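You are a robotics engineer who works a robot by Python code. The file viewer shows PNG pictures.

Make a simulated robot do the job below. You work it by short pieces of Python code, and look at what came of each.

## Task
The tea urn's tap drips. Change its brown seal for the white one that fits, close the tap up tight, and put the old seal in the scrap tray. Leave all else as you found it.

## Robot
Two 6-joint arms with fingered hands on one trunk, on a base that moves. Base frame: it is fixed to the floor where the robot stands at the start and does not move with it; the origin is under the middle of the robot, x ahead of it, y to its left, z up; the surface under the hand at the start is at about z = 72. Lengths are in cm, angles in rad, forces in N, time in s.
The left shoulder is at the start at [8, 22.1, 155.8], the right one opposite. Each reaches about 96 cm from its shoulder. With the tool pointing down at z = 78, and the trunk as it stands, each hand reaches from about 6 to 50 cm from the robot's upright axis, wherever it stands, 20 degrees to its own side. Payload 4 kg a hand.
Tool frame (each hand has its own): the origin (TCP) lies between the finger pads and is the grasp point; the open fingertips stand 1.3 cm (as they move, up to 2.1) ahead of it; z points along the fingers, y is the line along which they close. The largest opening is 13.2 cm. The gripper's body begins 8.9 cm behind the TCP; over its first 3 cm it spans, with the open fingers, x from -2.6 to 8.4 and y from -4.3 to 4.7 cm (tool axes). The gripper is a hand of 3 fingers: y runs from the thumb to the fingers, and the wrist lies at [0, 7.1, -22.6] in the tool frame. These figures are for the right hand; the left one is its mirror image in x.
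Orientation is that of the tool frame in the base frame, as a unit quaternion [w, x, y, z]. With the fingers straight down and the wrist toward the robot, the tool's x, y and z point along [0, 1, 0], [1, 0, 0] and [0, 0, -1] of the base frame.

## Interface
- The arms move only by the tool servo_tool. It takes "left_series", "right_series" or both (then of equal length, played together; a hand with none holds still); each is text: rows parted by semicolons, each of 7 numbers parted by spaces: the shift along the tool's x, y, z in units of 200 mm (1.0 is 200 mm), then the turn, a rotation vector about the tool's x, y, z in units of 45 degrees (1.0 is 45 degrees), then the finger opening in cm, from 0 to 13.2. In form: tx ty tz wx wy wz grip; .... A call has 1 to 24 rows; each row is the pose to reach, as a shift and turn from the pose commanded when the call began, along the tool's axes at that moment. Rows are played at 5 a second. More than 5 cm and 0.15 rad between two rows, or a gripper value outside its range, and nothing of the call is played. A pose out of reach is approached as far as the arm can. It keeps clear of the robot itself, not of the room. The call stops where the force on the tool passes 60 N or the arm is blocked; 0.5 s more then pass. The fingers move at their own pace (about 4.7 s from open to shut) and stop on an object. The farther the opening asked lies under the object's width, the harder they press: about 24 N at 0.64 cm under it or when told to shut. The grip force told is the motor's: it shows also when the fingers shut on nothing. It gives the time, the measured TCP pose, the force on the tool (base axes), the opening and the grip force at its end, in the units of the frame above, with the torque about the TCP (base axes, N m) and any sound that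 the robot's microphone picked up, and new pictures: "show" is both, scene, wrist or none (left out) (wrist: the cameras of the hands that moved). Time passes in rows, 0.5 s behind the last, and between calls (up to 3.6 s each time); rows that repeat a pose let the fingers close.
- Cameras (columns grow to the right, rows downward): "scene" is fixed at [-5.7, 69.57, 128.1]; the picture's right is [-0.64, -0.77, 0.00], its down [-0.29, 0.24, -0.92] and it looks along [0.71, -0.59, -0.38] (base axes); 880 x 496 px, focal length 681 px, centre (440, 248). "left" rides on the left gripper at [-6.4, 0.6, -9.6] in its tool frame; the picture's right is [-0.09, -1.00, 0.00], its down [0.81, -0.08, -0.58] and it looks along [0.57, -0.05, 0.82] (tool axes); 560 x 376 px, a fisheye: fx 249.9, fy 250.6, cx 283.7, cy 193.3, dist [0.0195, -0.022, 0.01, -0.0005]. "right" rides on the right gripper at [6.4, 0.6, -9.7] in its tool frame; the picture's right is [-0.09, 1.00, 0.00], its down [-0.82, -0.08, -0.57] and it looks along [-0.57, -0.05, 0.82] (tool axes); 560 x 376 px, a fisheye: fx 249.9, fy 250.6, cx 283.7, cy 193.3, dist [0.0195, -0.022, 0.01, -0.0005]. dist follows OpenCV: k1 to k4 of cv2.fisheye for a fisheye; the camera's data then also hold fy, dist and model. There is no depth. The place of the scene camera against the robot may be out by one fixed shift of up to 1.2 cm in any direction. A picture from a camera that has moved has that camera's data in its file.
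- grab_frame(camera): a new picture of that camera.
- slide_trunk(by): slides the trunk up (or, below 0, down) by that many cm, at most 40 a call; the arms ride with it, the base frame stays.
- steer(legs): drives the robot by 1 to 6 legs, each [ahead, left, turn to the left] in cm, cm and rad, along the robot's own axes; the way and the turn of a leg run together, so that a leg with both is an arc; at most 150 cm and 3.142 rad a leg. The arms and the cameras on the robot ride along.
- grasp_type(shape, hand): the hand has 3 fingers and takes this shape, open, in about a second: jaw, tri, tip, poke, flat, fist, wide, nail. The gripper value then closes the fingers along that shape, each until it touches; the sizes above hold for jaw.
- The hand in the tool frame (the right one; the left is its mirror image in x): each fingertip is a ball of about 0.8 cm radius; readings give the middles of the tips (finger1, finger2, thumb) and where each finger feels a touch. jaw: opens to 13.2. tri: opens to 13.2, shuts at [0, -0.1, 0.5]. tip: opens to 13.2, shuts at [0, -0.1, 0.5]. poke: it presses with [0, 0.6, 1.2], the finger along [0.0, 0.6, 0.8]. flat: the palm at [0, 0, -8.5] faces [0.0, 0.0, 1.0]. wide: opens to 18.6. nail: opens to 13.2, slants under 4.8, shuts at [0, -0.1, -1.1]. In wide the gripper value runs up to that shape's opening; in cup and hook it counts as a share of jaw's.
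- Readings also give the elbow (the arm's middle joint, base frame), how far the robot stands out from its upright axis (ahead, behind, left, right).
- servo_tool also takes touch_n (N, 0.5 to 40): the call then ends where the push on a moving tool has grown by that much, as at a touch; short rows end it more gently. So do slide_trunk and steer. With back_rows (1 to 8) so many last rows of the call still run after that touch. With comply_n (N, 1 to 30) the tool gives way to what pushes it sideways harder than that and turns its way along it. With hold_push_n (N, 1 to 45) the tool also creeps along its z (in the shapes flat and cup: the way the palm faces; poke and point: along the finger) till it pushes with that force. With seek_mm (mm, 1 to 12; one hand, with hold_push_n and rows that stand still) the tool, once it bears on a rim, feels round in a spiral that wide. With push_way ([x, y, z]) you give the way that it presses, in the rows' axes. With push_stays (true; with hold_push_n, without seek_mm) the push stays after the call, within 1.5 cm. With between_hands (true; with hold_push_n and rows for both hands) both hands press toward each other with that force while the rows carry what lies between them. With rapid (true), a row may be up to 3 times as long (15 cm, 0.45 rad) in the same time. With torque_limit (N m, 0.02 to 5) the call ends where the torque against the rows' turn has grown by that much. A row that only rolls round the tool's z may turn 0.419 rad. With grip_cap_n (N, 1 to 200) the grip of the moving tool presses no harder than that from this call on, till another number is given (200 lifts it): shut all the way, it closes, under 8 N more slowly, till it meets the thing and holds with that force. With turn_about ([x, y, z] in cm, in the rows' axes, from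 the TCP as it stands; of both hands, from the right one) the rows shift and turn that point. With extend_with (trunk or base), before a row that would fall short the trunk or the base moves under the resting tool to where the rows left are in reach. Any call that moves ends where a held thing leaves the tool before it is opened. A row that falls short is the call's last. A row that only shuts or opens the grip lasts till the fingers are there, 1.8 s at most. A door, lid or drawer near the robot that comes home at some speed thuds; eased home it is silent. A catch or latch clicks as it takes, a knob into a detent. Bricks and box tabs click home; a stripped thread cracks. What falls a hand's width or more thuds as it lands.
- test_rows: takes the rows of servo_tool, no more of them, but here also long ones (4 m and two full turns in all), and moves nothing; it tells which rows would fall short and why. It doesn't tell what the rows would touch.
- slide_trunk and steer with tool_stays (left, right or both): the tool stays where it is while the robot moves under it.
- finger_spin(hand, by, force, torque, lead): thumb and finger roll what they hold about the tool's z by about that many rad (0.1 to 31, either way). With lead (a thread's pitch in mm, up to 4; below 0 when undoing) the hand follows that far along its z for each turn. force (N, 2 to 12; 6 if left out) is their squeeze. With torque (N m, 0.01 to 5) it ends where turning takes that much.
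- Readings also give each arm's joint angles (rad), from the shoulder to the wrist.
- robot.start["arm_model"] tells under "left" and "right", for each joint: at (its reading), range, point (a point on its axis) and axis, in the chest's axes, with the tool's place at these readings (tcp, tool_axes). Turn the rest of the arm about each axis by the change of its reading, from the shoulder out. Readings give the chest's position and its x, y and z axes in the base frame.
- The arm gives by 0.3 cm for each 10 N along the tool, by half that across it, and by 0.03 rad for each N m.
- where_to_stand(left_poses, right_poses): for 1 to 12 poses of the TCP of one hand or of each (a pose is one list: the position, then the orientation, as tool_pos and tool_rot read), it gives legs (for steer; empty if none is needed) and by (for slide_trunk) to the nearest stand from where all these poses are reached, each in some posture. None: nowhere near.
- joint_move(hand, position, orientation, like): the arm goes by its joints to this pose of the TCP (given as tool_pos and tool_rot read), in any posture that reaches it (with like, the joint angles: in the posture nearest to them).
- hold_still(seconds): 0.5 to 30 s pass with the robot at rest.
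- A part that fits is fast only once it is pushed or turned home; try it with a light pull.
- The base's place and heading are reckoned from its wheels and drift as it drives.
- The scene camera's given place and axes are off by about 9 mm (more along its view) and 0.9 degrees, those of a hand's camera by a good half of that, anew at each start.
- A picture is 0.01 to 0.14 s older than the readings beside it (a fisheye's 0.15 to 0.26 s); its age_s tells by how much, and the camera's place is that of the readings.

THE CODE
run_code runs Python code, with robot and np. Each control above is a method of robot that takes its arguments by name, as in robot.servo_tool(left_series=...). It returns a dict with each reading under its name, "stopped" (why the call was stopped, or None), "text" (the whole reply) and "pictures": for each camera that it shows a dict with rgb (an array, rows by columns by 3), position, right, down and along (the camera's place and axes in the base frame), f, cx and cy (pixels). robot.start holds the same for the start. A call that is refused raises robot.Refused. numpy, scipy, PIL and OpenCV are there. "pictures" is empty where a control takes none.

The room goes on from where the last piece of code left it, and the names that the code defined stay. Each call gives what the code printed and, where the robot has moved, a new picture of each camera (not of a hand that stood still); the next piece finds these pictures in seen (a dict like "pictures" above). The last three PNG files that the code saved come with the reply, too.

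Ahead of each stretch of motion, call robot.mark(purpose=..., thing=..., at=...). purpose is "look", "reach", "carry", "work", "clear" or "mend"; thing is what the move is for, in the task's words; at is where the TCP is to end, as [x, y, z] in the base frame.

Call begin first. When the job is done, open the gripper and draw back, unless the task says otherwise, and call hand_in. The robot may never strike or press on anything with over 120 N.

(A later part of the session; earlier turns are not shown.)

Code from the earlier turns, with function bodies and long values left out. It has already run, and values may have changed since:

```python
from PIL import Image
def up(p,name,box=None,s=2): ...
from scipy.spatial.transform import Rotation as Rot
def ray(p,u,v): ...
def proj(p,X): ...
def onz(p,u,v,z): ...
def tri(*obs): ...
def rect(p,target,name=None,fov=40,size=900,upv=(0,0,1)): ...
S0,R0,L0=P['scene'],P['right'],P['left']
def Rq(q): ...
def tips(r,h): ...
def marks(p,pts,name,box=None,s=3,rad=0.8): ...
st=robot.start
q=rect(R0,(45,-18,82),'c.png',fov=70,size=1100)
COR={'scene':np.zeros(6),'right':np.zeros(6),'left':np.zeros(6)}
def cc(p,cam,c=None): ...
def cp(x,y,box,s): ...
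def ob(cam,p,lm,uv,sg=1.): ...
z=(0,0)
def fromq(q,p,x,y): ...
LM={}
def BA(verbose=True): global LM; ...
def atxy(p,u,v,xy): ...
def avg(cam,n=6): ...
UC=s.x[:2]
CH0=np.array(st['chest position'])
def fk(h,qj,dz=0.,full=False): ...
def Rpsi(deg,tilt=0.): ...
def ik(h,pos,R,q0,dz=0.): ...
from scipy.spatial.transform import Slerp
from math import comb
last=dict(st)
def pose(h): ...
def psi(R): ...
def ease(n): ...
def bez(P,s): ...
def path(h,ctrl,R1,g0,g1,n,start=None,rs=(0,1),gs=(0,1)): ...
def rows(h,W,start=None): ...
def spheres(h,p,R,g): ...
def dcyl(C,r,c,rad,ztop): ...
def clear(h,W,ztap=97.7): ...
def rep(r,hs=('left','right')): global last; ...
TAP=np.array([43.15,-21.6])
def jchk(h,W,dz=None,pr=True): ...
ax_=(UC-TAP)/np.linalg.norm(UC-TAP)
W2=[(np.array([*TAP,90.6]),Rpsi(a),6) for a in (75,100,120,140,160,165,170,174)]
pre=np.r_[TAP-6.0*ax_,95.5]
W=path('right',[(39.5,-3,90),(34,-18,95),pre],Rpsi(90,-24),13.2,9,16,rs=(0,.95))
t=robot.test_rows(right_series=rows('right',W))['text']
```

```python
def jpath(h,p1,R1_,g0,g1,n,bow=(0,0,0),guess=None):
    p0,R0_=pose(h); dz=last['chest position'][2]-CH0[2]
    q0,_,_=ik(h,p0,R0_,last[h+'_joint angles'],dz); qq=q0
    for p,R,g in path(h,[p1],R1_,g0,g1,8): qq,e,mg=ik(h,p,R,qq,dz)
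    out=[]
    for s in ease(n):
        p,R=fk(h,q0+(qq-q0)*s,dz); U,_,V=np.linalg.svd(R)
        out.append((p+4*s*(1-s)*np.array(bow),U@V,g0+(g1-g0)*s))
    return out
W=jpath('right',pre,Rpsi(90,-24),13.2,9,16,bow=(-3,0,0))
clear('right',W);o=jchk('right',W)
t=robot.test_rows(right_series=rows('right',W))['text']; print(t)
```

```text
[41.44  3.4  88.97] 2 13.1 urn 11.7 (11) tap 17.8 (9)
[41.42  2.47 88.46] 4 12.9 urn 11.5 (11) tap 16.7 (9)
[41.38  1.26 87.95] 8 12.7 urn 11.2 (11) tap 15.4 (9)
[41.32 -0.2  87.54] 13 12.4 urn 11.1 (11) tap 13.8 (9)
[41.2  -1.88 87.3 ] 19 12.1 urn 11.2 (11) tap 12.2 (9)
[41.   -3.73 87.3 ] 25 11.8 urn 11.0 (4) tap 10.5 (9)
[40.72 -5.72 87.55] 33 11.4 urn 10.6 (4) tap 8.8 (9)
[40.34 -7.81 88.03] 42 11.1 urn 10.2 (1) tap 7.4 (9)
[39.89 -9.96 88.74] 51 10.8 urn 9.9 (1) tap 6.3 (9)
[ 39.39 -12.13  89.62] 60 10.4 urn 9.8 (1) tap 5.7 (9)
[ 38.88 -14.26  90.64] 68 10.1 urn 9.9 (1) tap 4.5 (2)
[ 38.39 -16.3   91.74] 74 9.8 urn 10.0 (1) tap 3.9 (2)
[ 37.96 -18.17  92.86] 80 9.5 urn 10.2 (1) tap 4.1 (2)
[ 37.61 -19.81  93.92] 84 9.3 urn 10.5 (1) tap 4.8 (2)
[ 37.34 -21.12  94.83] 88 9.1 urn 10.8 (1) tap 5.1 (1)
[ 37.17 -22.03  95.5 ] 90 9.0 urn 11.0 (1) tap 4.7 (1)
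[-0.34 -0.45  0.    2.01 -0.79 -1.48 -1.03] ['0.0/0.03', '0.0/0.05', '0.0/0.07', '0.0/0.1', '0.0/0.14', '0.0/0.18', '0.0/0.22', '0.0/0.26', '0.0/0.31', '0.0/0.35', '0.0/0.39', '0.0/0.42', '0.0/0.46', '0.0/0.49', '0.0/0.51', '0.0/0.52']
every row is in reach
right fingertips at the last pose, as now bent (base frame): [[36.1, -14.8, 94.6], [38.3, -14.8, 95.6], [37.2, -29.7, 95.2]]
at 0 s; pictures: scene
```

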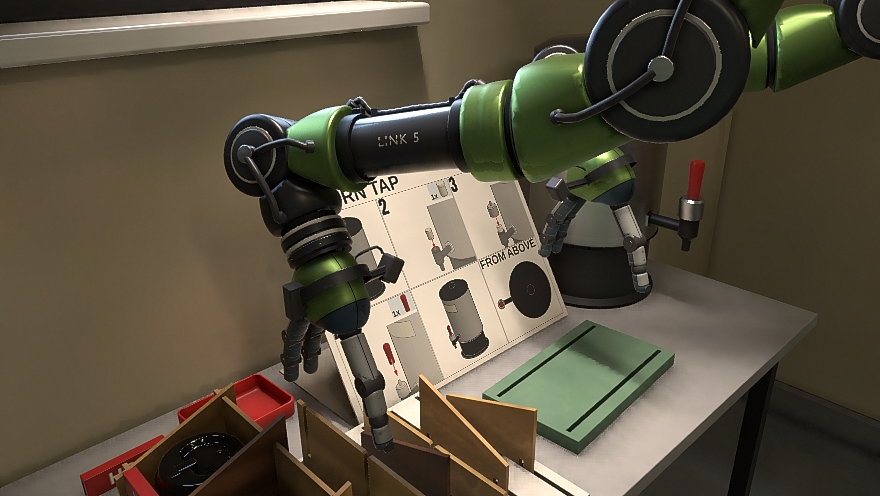

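```python
def steps(h,W,start=None):
    p0,R0_=start or pose(h); a=[];b=[]
    for p,R,g in W:
        a.append(np.linalg.norm(p-p0)); b.append(Rot.from_matrix(R0_.T@R).magnitude()); p0,R0_=p,R
    return round(max(a),2),round(max(b),3)
W=jpath('right',pre,Rpsi(90,-24),13.2,9,19,bow=(-3.5,0,1.5))
print(steps('right',W))
t=robot.test_rows(right_series=rows('right',W))['text']; print(t)
if 'fall short' not in t:
    robot.mark(purpose='reach',thing="tap's bonnet",at=pre.tolist())
    r=robot.servo_tool(right_series=rows('right',W)); rep(r); print(r['text'])
    R1=avg('right',4); up(R1,'a.png',None,2.5)
```

```text
(np.float64(1.98), 0.123)
every row is in reach
right fingertips at the last pose, as now bent (base frame): [[36.1, -14.8, 94.6], [38.3, -14.8, 95.6], [37.2, -29.7, 95.2]]
t 4.8 stopped: None chest [0.26, 0.06, 155.88]
left [40.64 43.37 86.97] psi 0.0 z [  -0.3    0.  -100. ] F [0.1, 0.0, -0.4] M [0.0, -0.01, -0.03] w 13.19 g 0.1 [[-1.17, 7.36, 0.54], [1.17, 7.48, 0.48], [0.05, -7.48, 0.34]]
right [ 36.9  -22.03  95.44] psi 89.8 z [ 40.5  -0.3 -91.4] F [0.0, 0.3, -0.4] M [0.01, 0.02, 0.0] w 9.0 g 0.0 [[1.25, 5.25, 0.47], [-1.22, 5.28, 0.52], [0.04, -5.34, 0.45]]
{"right joints allow a turn about the tool's z of": [3.142, -1.222]}
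clock: 4.8
left_tool_pos: [40.64, 43.37, 86.97]
left_tool_rot: [-0.001, 0.707, 0.707, -0.001]
left_wrist_force: [0.1, 0.0, -0.4]
left_moment: [0.0, -0.01, -0.03]
left_gripper_width: 13.19
left_grip_force: 0.1
left_shape: jaw
left_fingertips: [[-1.17, 7.36, 0.54], [1.17, 7.48, 0.48], [0.05, -7.48, 0.34]]
left_joint angles: [0.492, 0.229, 0.0, 1.143, -0.339, -1.988, -0.531]
left_elbow: [18.66, 27.9, 120.14]
right_tool_pos: [36.9, -22.03, 95.44]
right_tool_rot: [0.207, 0.002, 0.978, -0.001]
right_wrist_force: [0.0, 0.3, -0.4]
right_moment: [0.01, 0.02, 0.0]
right_gripper_width: 9.0
right_grip_force: 0.0
right_shape: jaw
right_fingertips: [[1.25, 5.25, 0.47], [-1.22, 5.28, 0.52], [0.04, -5.34, 0.45]]
right_joint angles: [-0.347, -0.459, 0.0, 2.012, -0.796, -1.487, -1.025]
right_elbow: [-4.37, -26.6, 120.34]
right joints allow a turn about the tool's z of: [3.142, -1.222]
trunk travel left (down, up): [-81.0, 3.0]
robot x, y, heading: [-0.36, -0.11, -0.003]
stands out: [54.4, 29.0, 48.7, 33.0]
chest position: [0.26, 0.06, 155.88]
chest axes: [[1.0, 0.0, -0.0013], [0.0, 1.0, -0.0005], [0.0013, 0.0005, 1.0]]
at 5 s; pictures: scene, right, a.png
```

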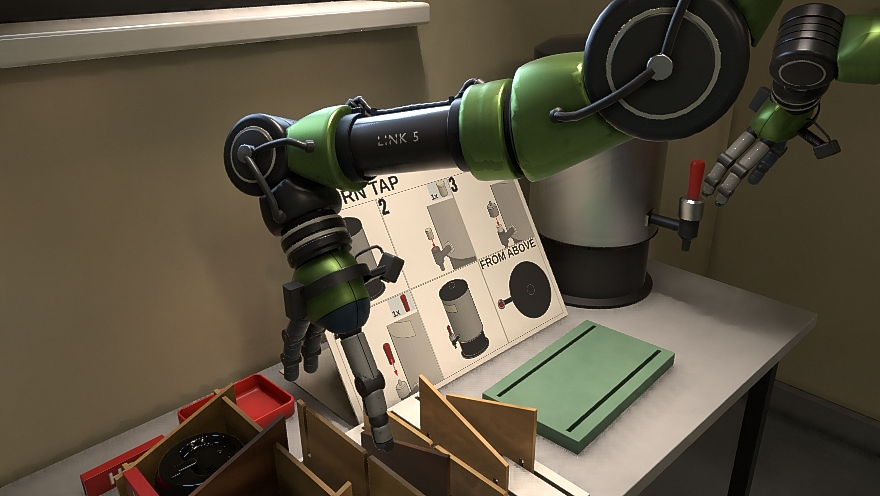

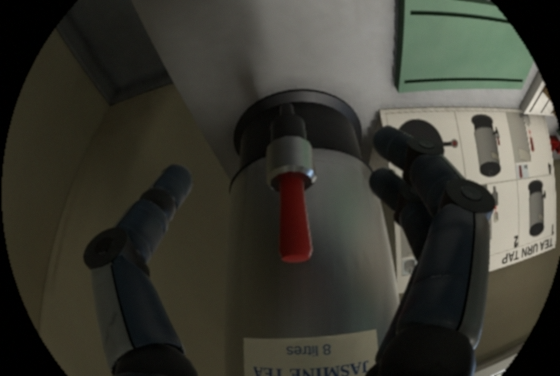

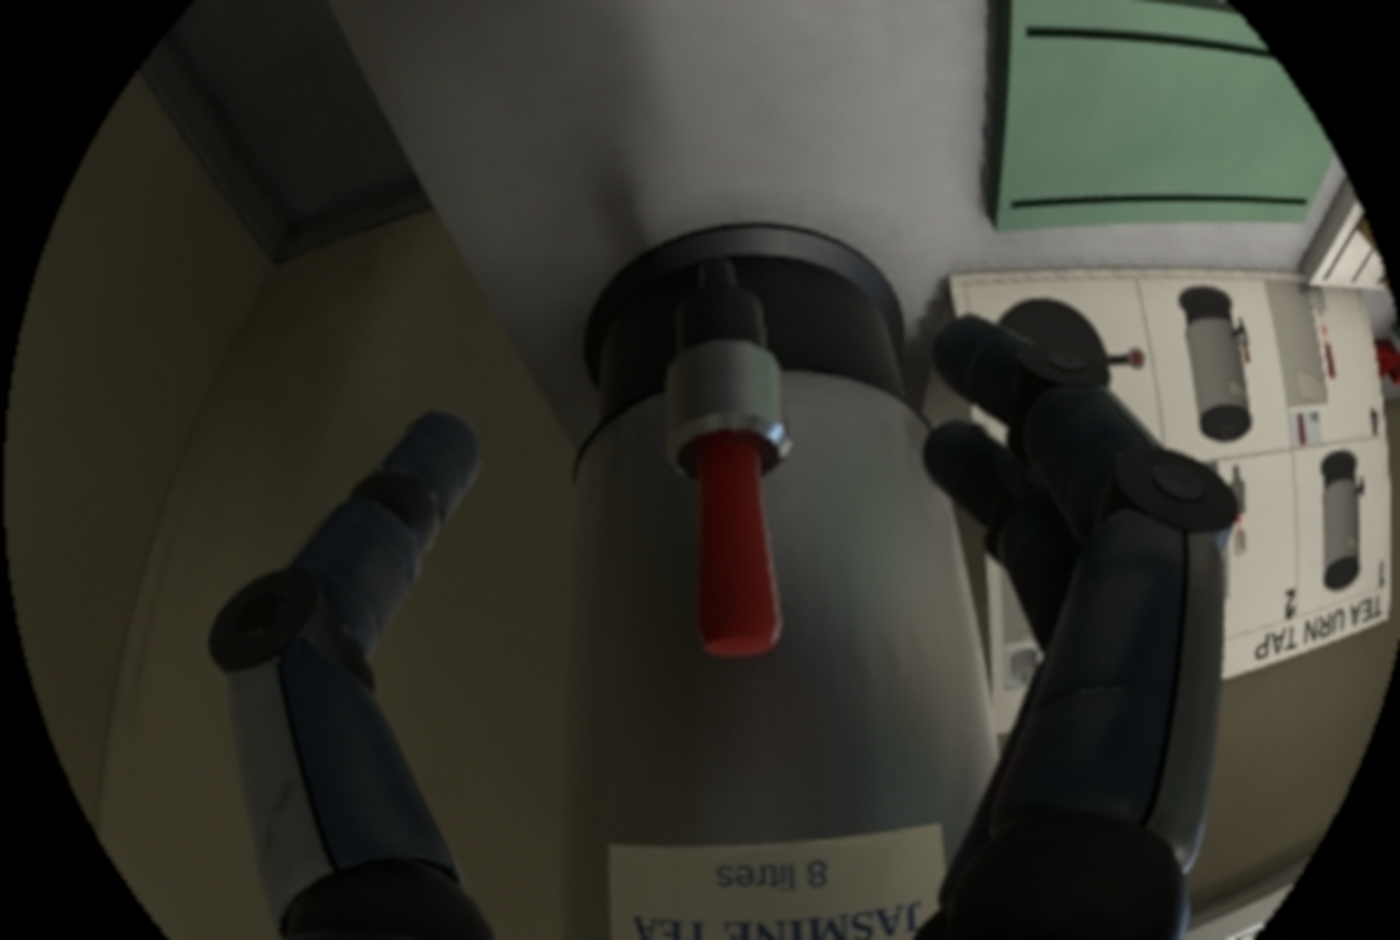

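```python
def gain(p,g=1.8,gam=1.):
    q=dict(p); q['rgb']=np.clip(255*(p['rgb']/255.*g)**gam,0,255).astype(np.uint8); return q
S1=seen['scene']; T1=tips(last,'right')
q1=rect(gain(R1,1.6,.7),(43.15,-21.6,91),'a.png',fov=45,size=1100)
up(S1,'b.png',(660,90,860,260),7)
print(proj(cc(S1,'scene'),T1))
```

```text
[[722.83 201.2 ]
 [708.84 190.57]
 [754.18 180.25]]
at 5 s; pictures: a.png, b.png
```

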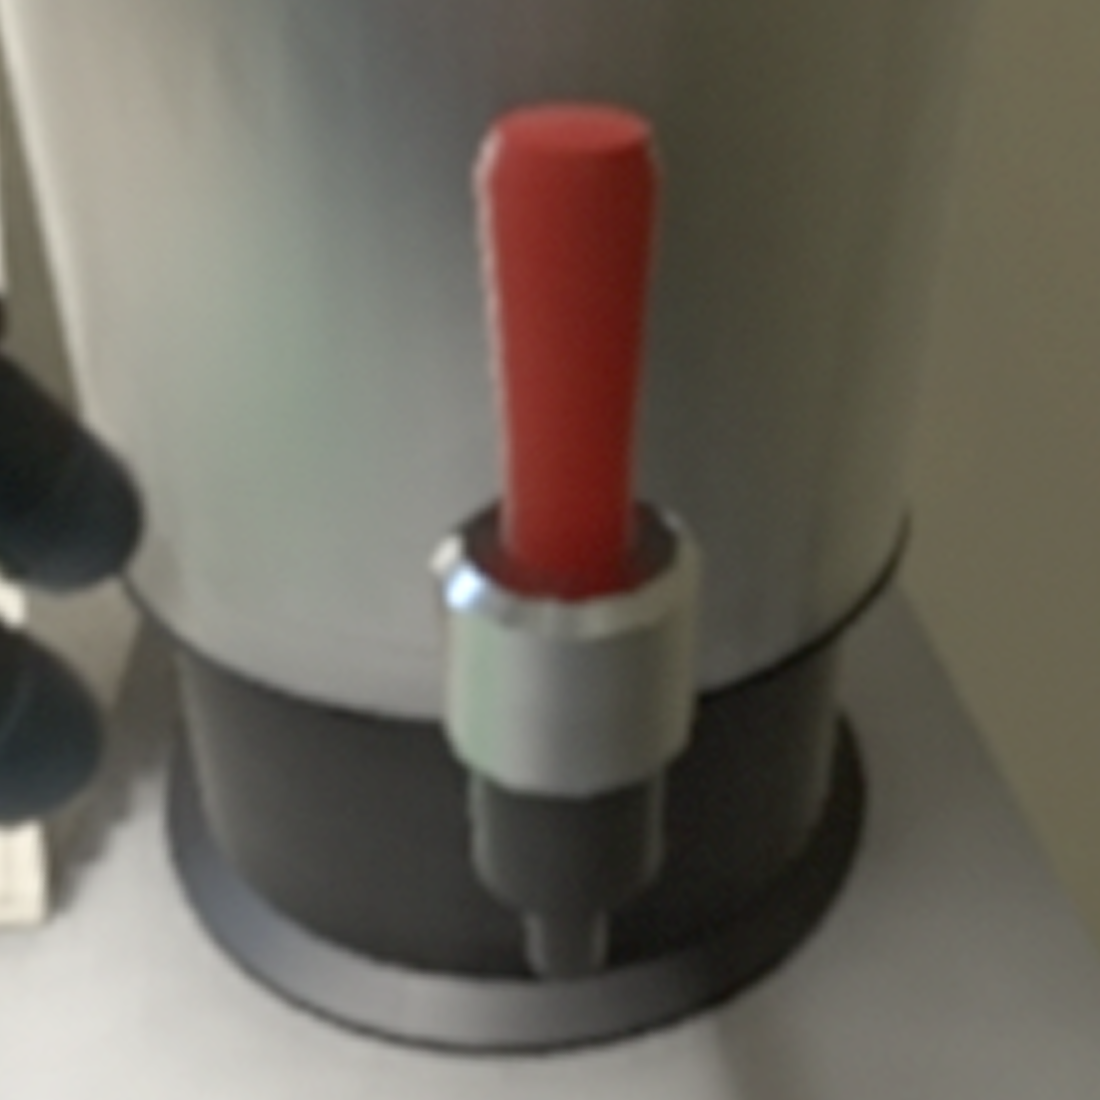

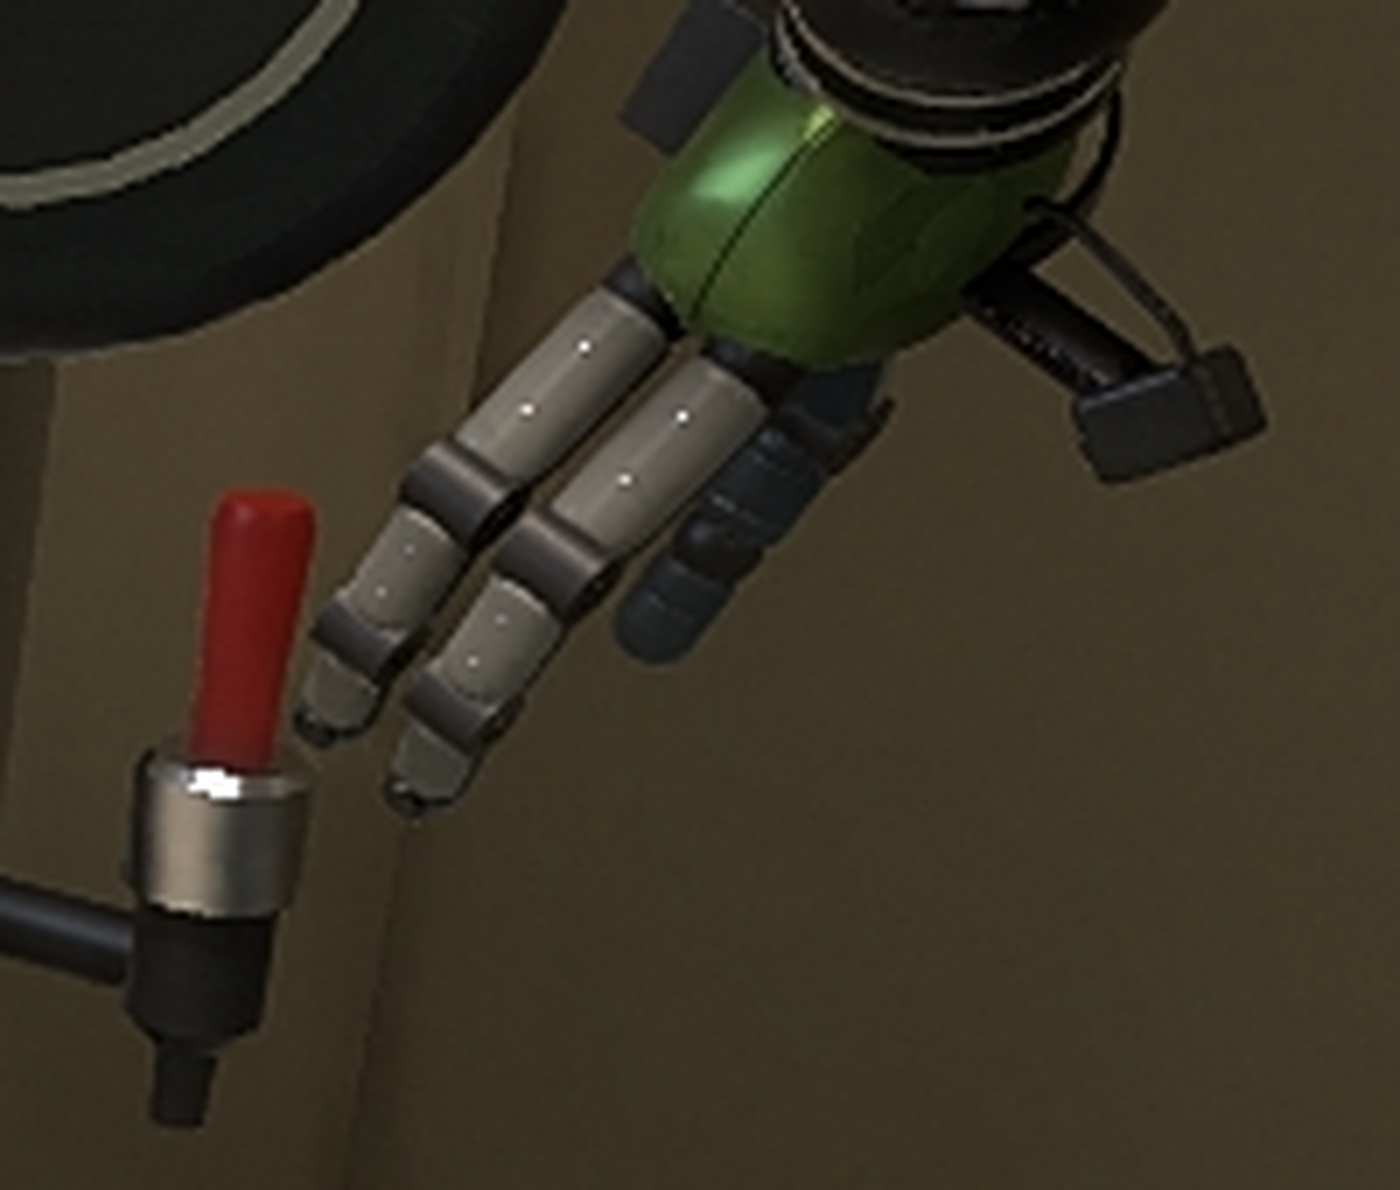

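```python
b_=(660,90)
ob('scene',S1,T1[0],cp(430,778,b_,7),1.2);ob('scene',S1,T1[1],cp(336,708,b_,7),1.2);ob('scene',S1,T1[2],cp(656,624,b_,7),1.2)
ob('right',R1,T1[0],cp(972,353,z,2.5),2);ob('right',R1,T1[1],cp(959,455,z,2.5),2);ob('right',R1,T1[2],cp(441,448,z,2.5),2)
ob('right',R1,'g2',cp(998,230,z,2.5));ob('right',R1,'s2',cp(1012,205,z,2.5));ob('right',R1,'s1',cp(1027,32,z,2.5));ob('right',R1,'sheet',cp(949,274,z,2.5))
ob('right',R1,'htop',fromq(q1,R1,573,128),.6); ob('scene',S1,'htop',cp(267,497,b_,7),.6)
ob('right',R1,'btop',fromq(q1,R1,571,545),.8); ob('scene',S1,'btop',cp(229,759,b_,7),.8); ob('right',R0,'btop',fromq(q,R0,608,309),1)
ob('right',R1,'spout',fromq(q1,R1,567,958),1)
BA()
S=cc(S1,'scene');Rr=cc(R1,'right')
qq1=rect(gain(Rr,1.6,.7),(43.15,-21.6,91),None,fov=45,size=1100)
ax=LM['btop']
for x,y in [(440,620),(702,620),(452,735),(688,735),(470,800),(664,800)]: print(atxy(Rr,*fromq(q1,R1,x,y),ax))
print('bonnet lower front',atxy(Rr,*fromq(q1,R1,570,797),ax-[1.8,0,0]),'upper',atxy(Rr,*fromq(q1,R1,570,640),ax-[1.8,0,0]))
```

```text
scene [ 0.44  1.62 -1.68] [-1.59 -0.08  0.32] +- [0.39 0.5  0.37] [0.33 0.25 0.18]
right [ 0.19  0.48 -0.14] [-0.42 -0.1   0.13] +- [0.09 0.07 0.09] [0.2  0.23 0.24]
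left [-0.16  0.13 -0.17] [-0.06 -0.08  0.03] +- [0.16 0.13 0.15] [0.48 0.47 0.41]
b1 [48.21 43.88 82.84] [0.19 0.13 0.24]
b2 [36.87 43.11 82.99] [0.14 0.12 0.19]
b3 [43.32 39.27 79.28] [0.16 0.13 0.28]
b4 [30.23 38.36 84.18] [0.17 0.14 0.18]
b5 [37.38 34.65 79.19] [0.15 0.15 0.25]
btop [ 43.14 -21.76  91.82] [0.11 0.07 0.1 ]
g1 [34.43 -7.5  74.11] [0.11 0.17 0.18]
g2 [48.76 -5.57 74.03] [0.1  0.11 0.19]
htop [ 43.2  -21.75  97.62] [0.13 0.07 0.07]
s1 [36.33 -6.52 74.1 ] [0.1  0.11 0.14]
s2 [46.8  -5.12 74.02] [0.09 0.11 0.18]
sheet [53.69 -7.13 72.21] [0.12 0.12 0.21]
spout [ 43.15 -21.77  83.17] [0.1  0.11 0.14]
tc [ 27.66 -38.41  72.08] [0.16 0.44 0.24]
rms 0.32688963728121234 []
[ 42.98 -19.89  90.67]
[ 42.84 -23.64  90.73]
[ 42.99 -19.97  88.48]
[ 42.86 -23.57  88.54]
[ 43.03 -20.19  87.08]
[ 42.94 -23.27  87.12]
bonnet lower front [ 41.34 -21.72  88.74] upper [ 41.34 -21.7   91.53]
at 5 s; pictures: none, as the robot has not moved
```

```python
TAP=np.array([43.15,-21.76])
Rg=Rpsi(74); pg=np.r_[TAP,90.65]-0.1*Rg[:,1]
W=path('right',[(42,-21.85,94),pg],Rg,9,5.4,12)
print(steps('right',W)); jchk('right',W)
t=robot.test_rows(right_series=rows('right',W+[(pg,Rpsi(a),5) for a in (100,130,160,170,173)]))['text']; print(t)
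if 'fall short' not in t:
    robot.mark(purpose='reach',thing="tap's bonnet",at=pg.tolist())
    r=robot.servo_tool(right_series=rows('right',W)); rep(r,['right']); print(pg)
    R2=avg('right',4); up(gain(R2,1.5,.75),'a.png',None,2.5); S2=avg('scene',2); up(S2,'b.png',(620,40,800,270),5)
```

```text
(np.float64(0.9), 0.055)
[-0.19  0.    0.    1.53 -0.64 -1.83 -1.18] ['0.0/0.5', '0.0/0.47', '0.0/0.44', '0.0/0.4', '0.0/0.36', '0.0/0.32', '0.0/0.28', '0.0/0.25', '0.0/0.22', '0.0/0.2', '0.0/0.18', '0.0/0.18']
every row is in reach
right fingertips at the last pose, as now bent (base frame): [[37.9, -22.5, 90.2], [38.1, -20.2, 90.2], [48.6, -22.6, 90.3]]
t 7.8 stopped: None chest [0.25, 0.06, 155.73]
right [ 43.24 -21.94  90.69] psi 74.0 z [   0.4   -0.1 -100. ] F [-0.2, -0.4, -0.1] M [0.03, 0.02, 0.02] w 5.31 g 0.0 [[1.18, 3.54, 0.53], [-1.14, 3.47, 0.48], [0.04, -3.52, 0.41]]
{"right joints allow a turn about the tool's z of": [0.349, -1.745]}
[ 43.12 -21.86  90.65]
at 8 s; pictures: scene, right, a.png, b.png
```

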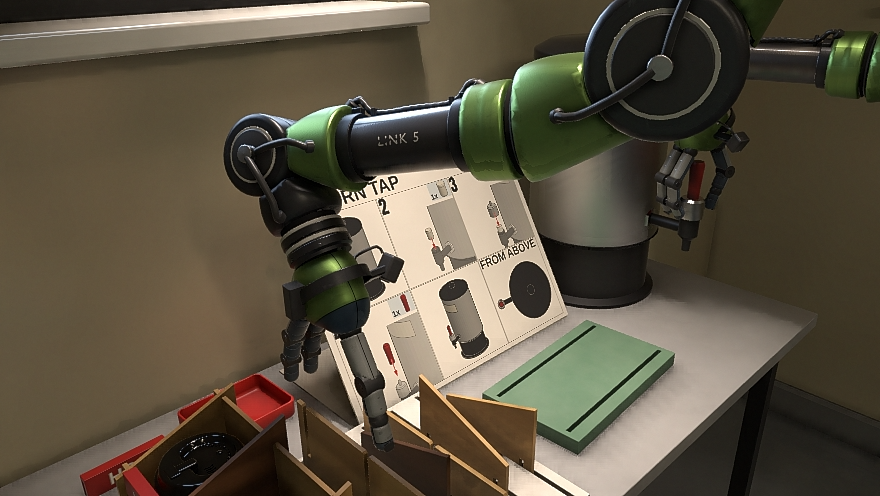

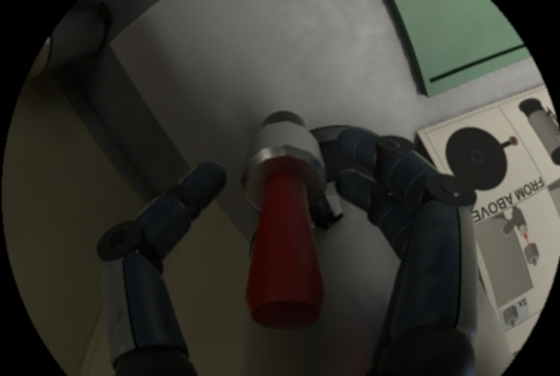

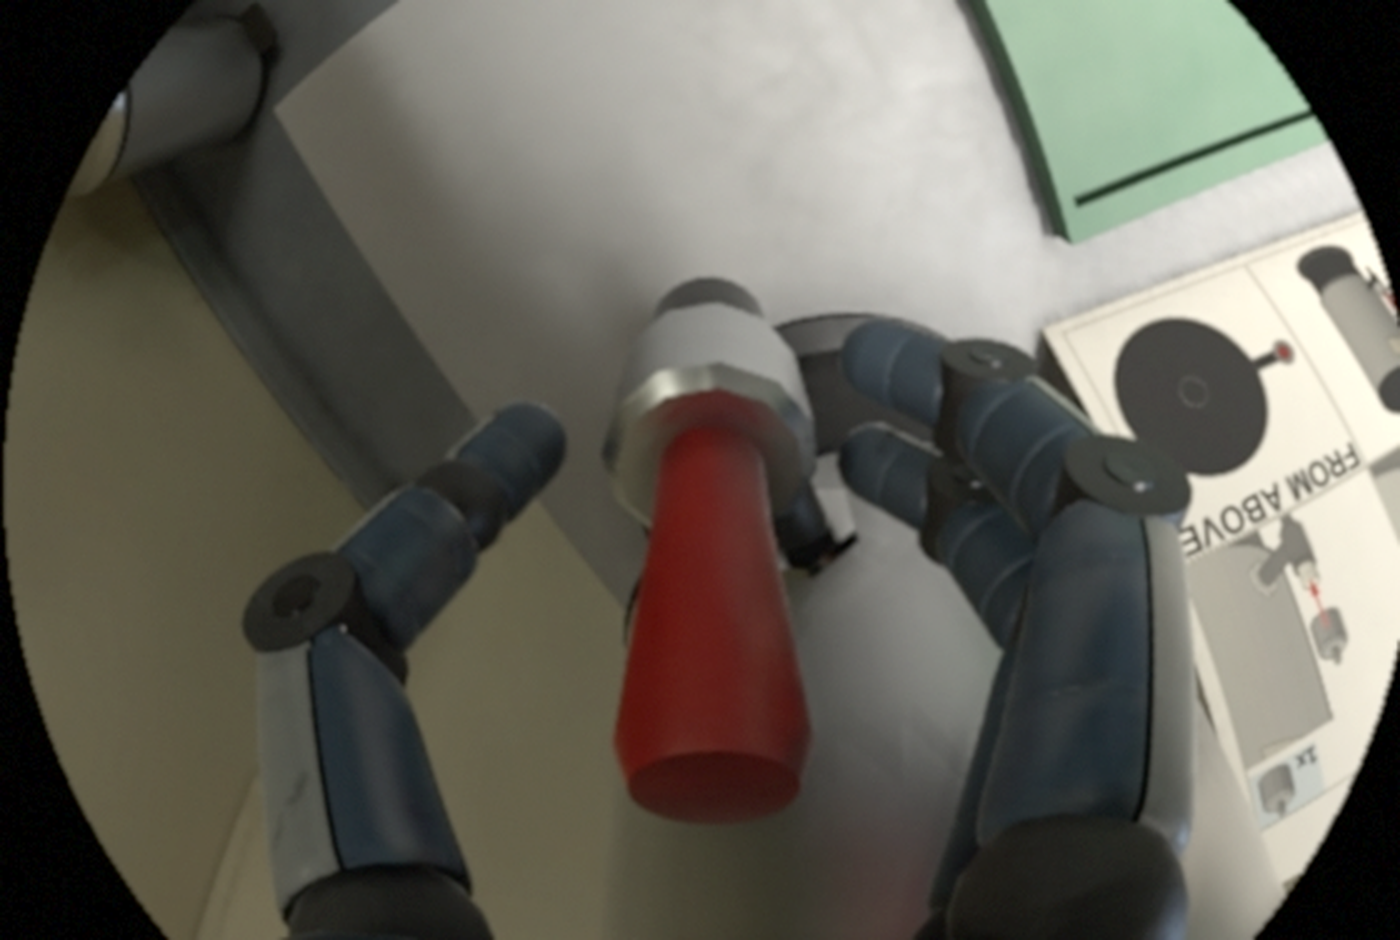

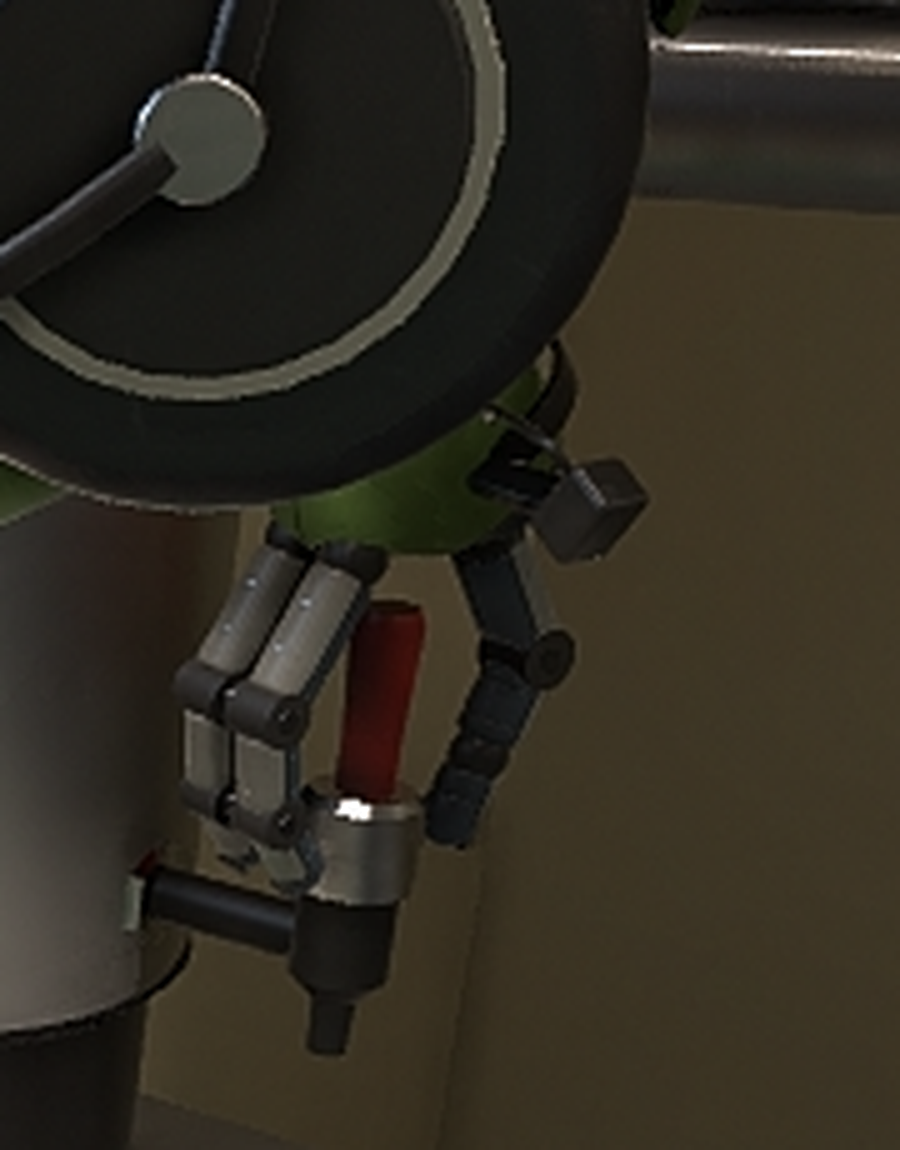

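```python
T2=tips(last,'right')
for n,xy in dict(htop=(714,787),tc=(274,108),g2=(1073,242),s2=(1077,203),sheet=(1041,329)).items(): ob('right',R2,n,cp(*xy,z,2.5),1)
ob('right',R2,'btop',cp(713,460,z,2.5),2)
ob('right',R2,T2[0],cp(880,357,z,2.5),2);ob('right',R2,T2[1],cp(874,460,z,2.5),2);ob('right',R2,T2[2],cp(528,441,z,2.5),2)
BA(False); print(COR['right'][:3],np.degrees(COR['right'][3:]),LM['htop'],LM['btop'],LM['spout'])
p,R=pose('right'); Rr=cc(R2,'right')
print('in tool',R.T@(LM['htop']-p),R.T@(LM['btop']-p), R.T@(onz(Rr,*cp(713,460,z,2.5),LM['btop'][2])-p))
off=R.T@(LM['btop']-p)
if abs(off[0])<.2 and abs(off[1]-.1)<.2:
    robot.mark(purpose='reach',thing="tap's bonnet",at=p.tolist())
    r=robot.servo_tool(right_series='0 0 0 0 0 0 2.4',grip_cap_n=200); rep(r,['right'])
```

```text
[ 0.13  0.36 -0.07] [-0.64  0.12  0.05] [ 43.31 -21.76  97.59] [ 43.18 -21.73  91.78] [ 43.2  -21.77  83.16]
in tool [-0.04  0.2  -6.9 ] [ 0.11  0.19 -1.09] [ 0.12  0.25 -1.09]
t 9.3 stopped: None chest [0.27, 0.06, 155.72]
right [ 43.19 -21.91  90.67] psi 74.1 z [   0.6    0.1 -100. ] F [-0.3, 0.9, -0.6] M [0.03, -0.01, 0.05] w 3.32 g 16.4 [[1.21, 2.45, 0.53], [-1.16, 2.36, 0.5], [0.0, -2.34, 0.28]]
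{'left_mean force': [-0.06, 0.33, 0.01], 'right_mean force': [0.2, 0.69, -0.18], 'right_touch': [[0.77, 2.0, 0.59], [-0.94, 1.88, 0.47], [0.05, -1.73, 0.35]], "right joints allow a turn about the tool's z of": [0.349, -1.745]}
at 9 s; pictures: scene, right
```

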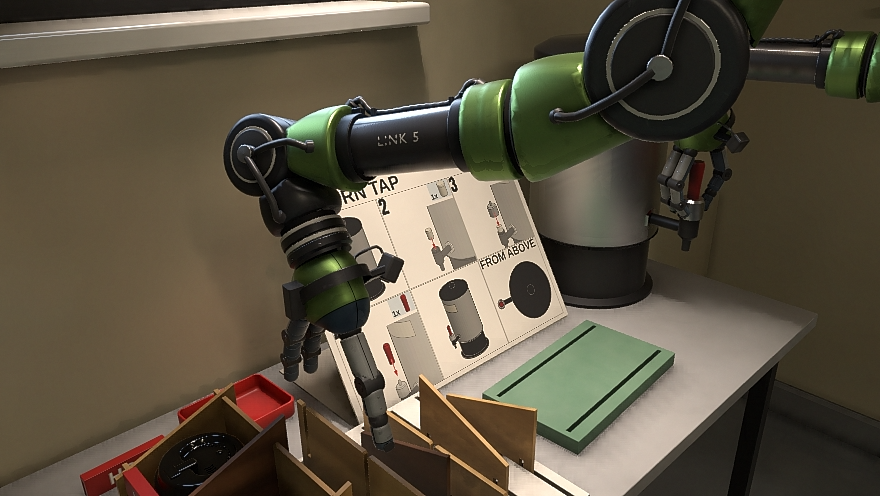

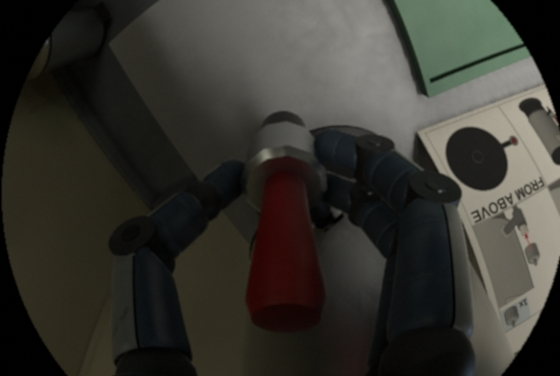

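```python
R3=seen['right']
CT=[0.02,0.17,0]
def twist(deg,n,g,lift=0.,**kw):
    gs=g if isinstance(g,(list,tuple,np.ndarray)) else [g]*n
    s='; '.join('0 0 %.5f 0 0 %.5f %.2f'%(-lift*a/20,-deg*a/45,gg) for a,gg in zip(ease(n),gs))
    r=robot.servo_tool(right_series=s,turn_about=CT,**kw); rep(r,['right']); return r
robot.mark(purpose='work',thing="tap's bonnet",at=pose('right')[0].tolist())
r=twist(15,5,2.2,torque_limit=1.0)
R4=avg('right',3)
def pair(ps,name,box=(215,95,375,255),s=4.4,g=1.6):
    ims=[Image.fromarray(gain(p,g,.75)['rgb']).crop(box) for p in ps]
    w,h=int(ims[0].width*s),int(ims[0].height*s); o=Image.new('RGB',(w*len(ims),h))
    for i,im in enumerate(ims): o.paste(im.resize((w,h),Image.LANCZOS),(i*w,0))
    o.save(name)
pair([R3,R4],'a.png')
```

```text
t 10.9 stopped: None chest [0.25, 0.03, 155.72]
right [ 43.17 -21.88  90.71] psi 89.1 z [   0.2    0.2 -100. ] F [1.2, -1.5, -0.1] M [0.02, 0.01, -0.07] w 3.22 g 17.0 [[1.21, 2.45, 0.53], [-1.16, 2.36, 0.5], [0.0, -2.34, 0.28]]
{'right_touch': [[0.79, 1.97, 0.45], [-0.9, 1.82, 0.46], [0.01, -1.71, 0.36]], "right joints allow a turn about the tool's z of": [0.524, -1.396]}
at 11 s; pictures: scene, right, a.png
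```

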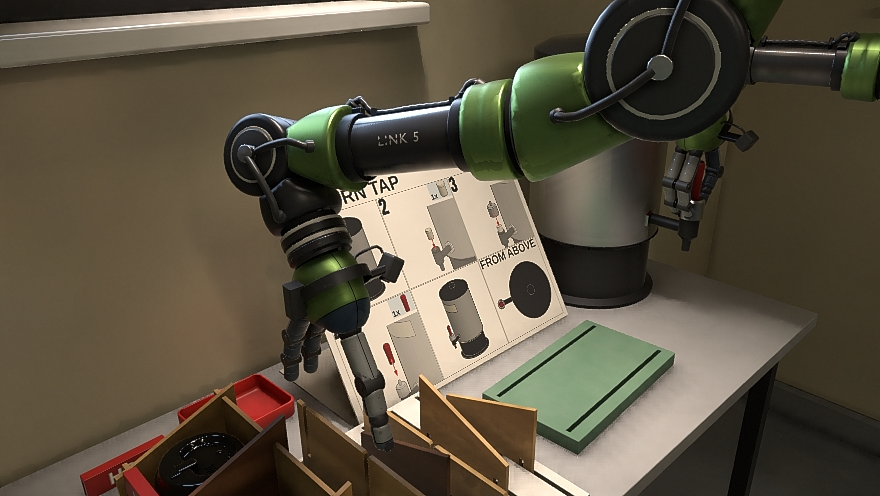

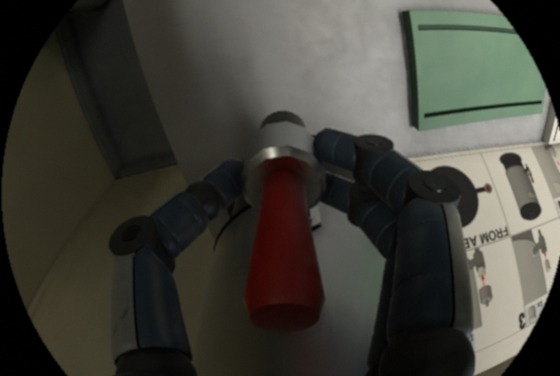

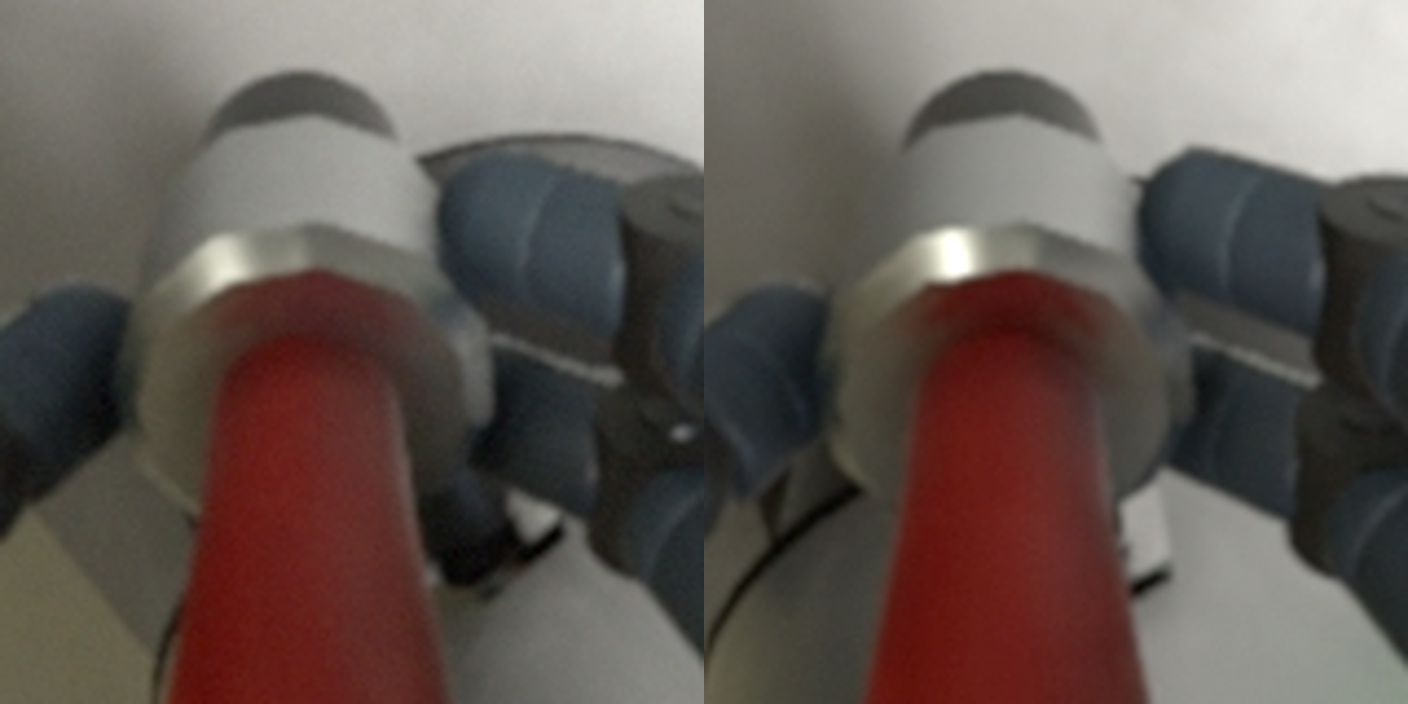

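```python
r=twist(80,9,2.2,lift=.06,torque_limit=.6); total=95
R5=avg('right',3); pair([R4,R5],'a.png')
```

```text
t 13.4 stopped: None chest [0.14, 0.14, 155.73]
right [ 43.38 -21.66  90.74] psi 169.3 z [  -0.2    0.6 -100. ] F [-2.9, 4.1, 0.5] M [0.04, 0.09, -0.08] w 3.17 g 23.4 [[1.21, 2.45, 0.53], [-1.16, 2.36, 0.5], [0.0, -2.34, 0.28]]
{'right_touch': [[0.91, 1.99, 0.51], [-0.83, 1.78, 0.49], [-0.01, -1.66, 0.27]], "right joints allow a turn about the tool's z of": [1.92, 0.0]}
at 13 s; pictures: scene, right, a.png
```

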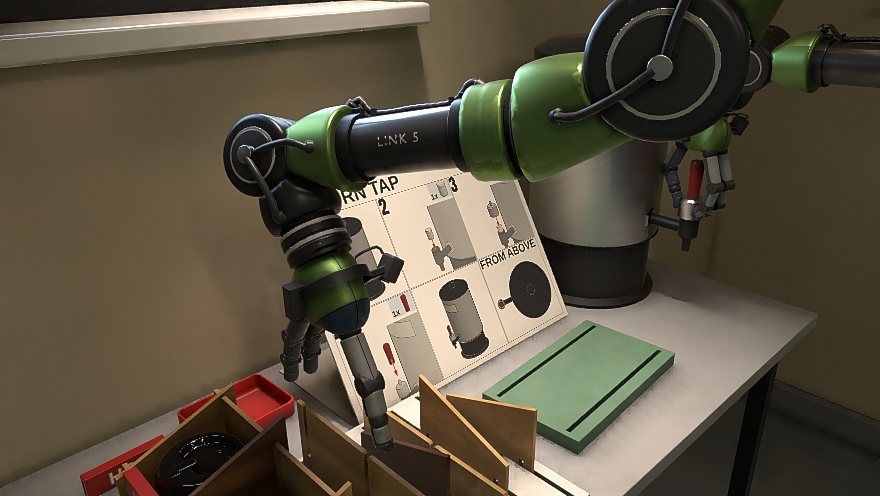

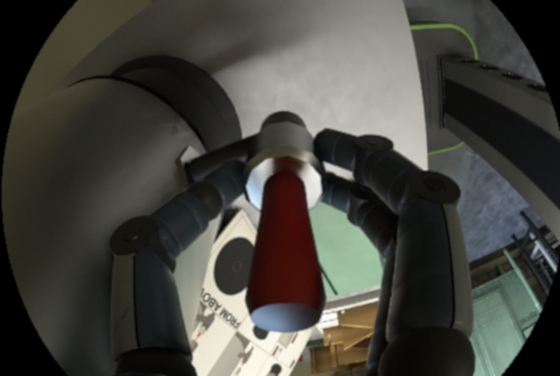

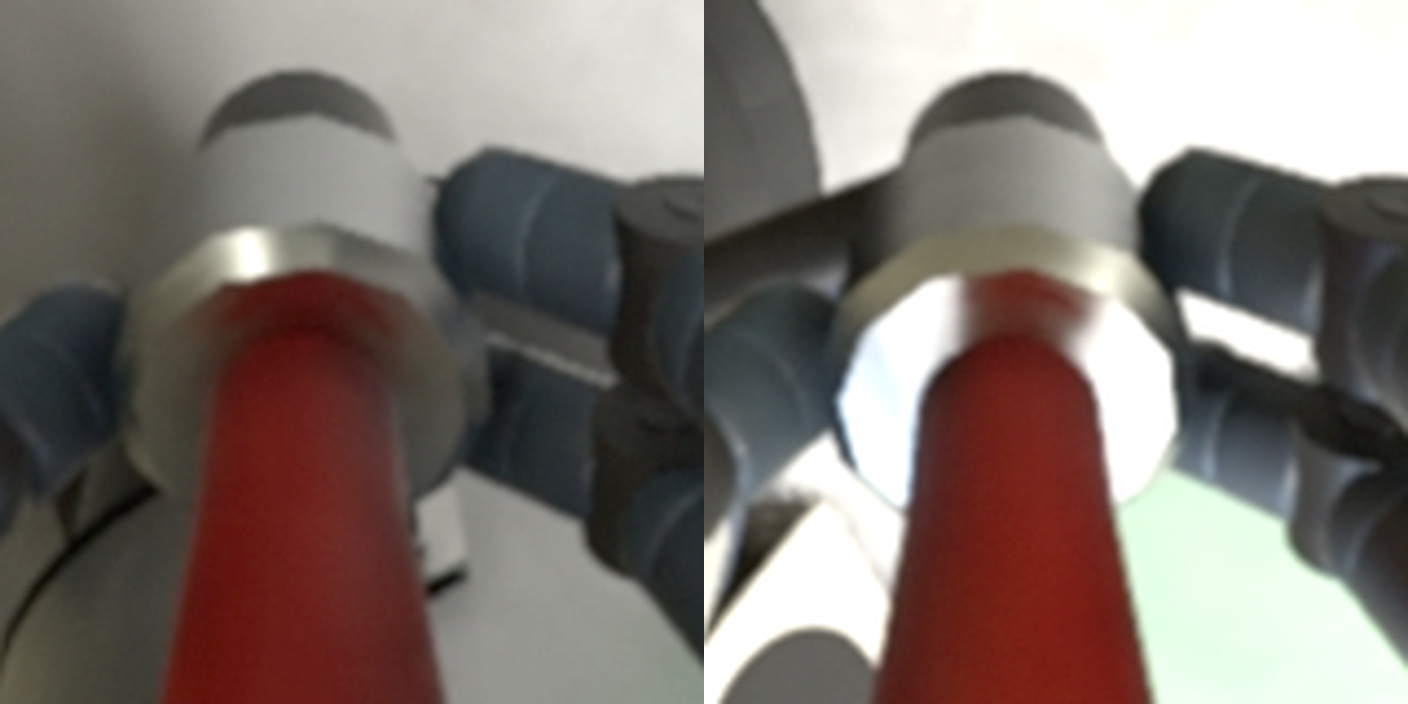

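```python
def regrip(deg,dz=0.,g=2.2,go=4.8,n=7):
    s=['0 0 0 0 0 0 %.2f'%go]+['0 0 %.5f 0 0 %.5f %.2f'%(-dz*a/20,-deg*a/45,go) for a in ease(n)]+['0 0 %.5f 0 0 %.5f %.2f'%(-dz/20,-deg/45,g)]
    r=robot.servo_tool(right_series='; '.join(s),turn_about=CT); rep(r,['right']); return r
robot.mark(purpose='work',thing="tap's bonnet",at=(pose('right')[0]+[0,0,.15]).tolist())
r=regrip(-95)
CT=[0.07,0.17,0]
if r['stopped'] is None:
    r=twist(95,10,2.2,lift=.18,torque_limit=.6); total+=95
R6=avg('right',3); pair([R5,R6],'a.png')
```

```text
t 18.1 stopped: None chest [0.31, 0.15, 155.77]
right [ 43.32 -22.01  90.72] psi 74.6 z [   0.2   -0.2 -100. ] F [0.4, 1.8, 0.2] M [0.05, -0.01, 0.02] w 3.38 g 16.9 [[1.16, 2.45, 0.46], [-1.16, 2.36, 0.5], [0.0, -2.34, 0.28]]
{'right_touch': [[0.91, 1.93, 0.54], [-0.89, 1.81, 0.55], [0.09, -1.66, 0.4]], "right joints allow a turn about the tool's z of": [0.349, -1.745]}
t 20.8 stopped: None chest [0.33, 0.2, 155.76]
right [ 43.35 -21.69  90.86] psi 169.4 z [   0.1   -0.4 -100. ] F [1.5, 5.6, -4.9] M [-0.02, 0.04, -0.04] w 3.28 g 24.5 [[1.21, 2.45, 0.5], [-1.15, 2.28, 0.38], [0.03, -2.19, 0.27]]
{'right_touch': [[0.77, 1.95, 0.52], [-0.94, 1.72, 0.51], [0.11, -1.61, 0.27]], "right joints allow a turn about the tool's z of": [1.92, 0.0]}
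at 21 s; pictures: scene, a.png
```

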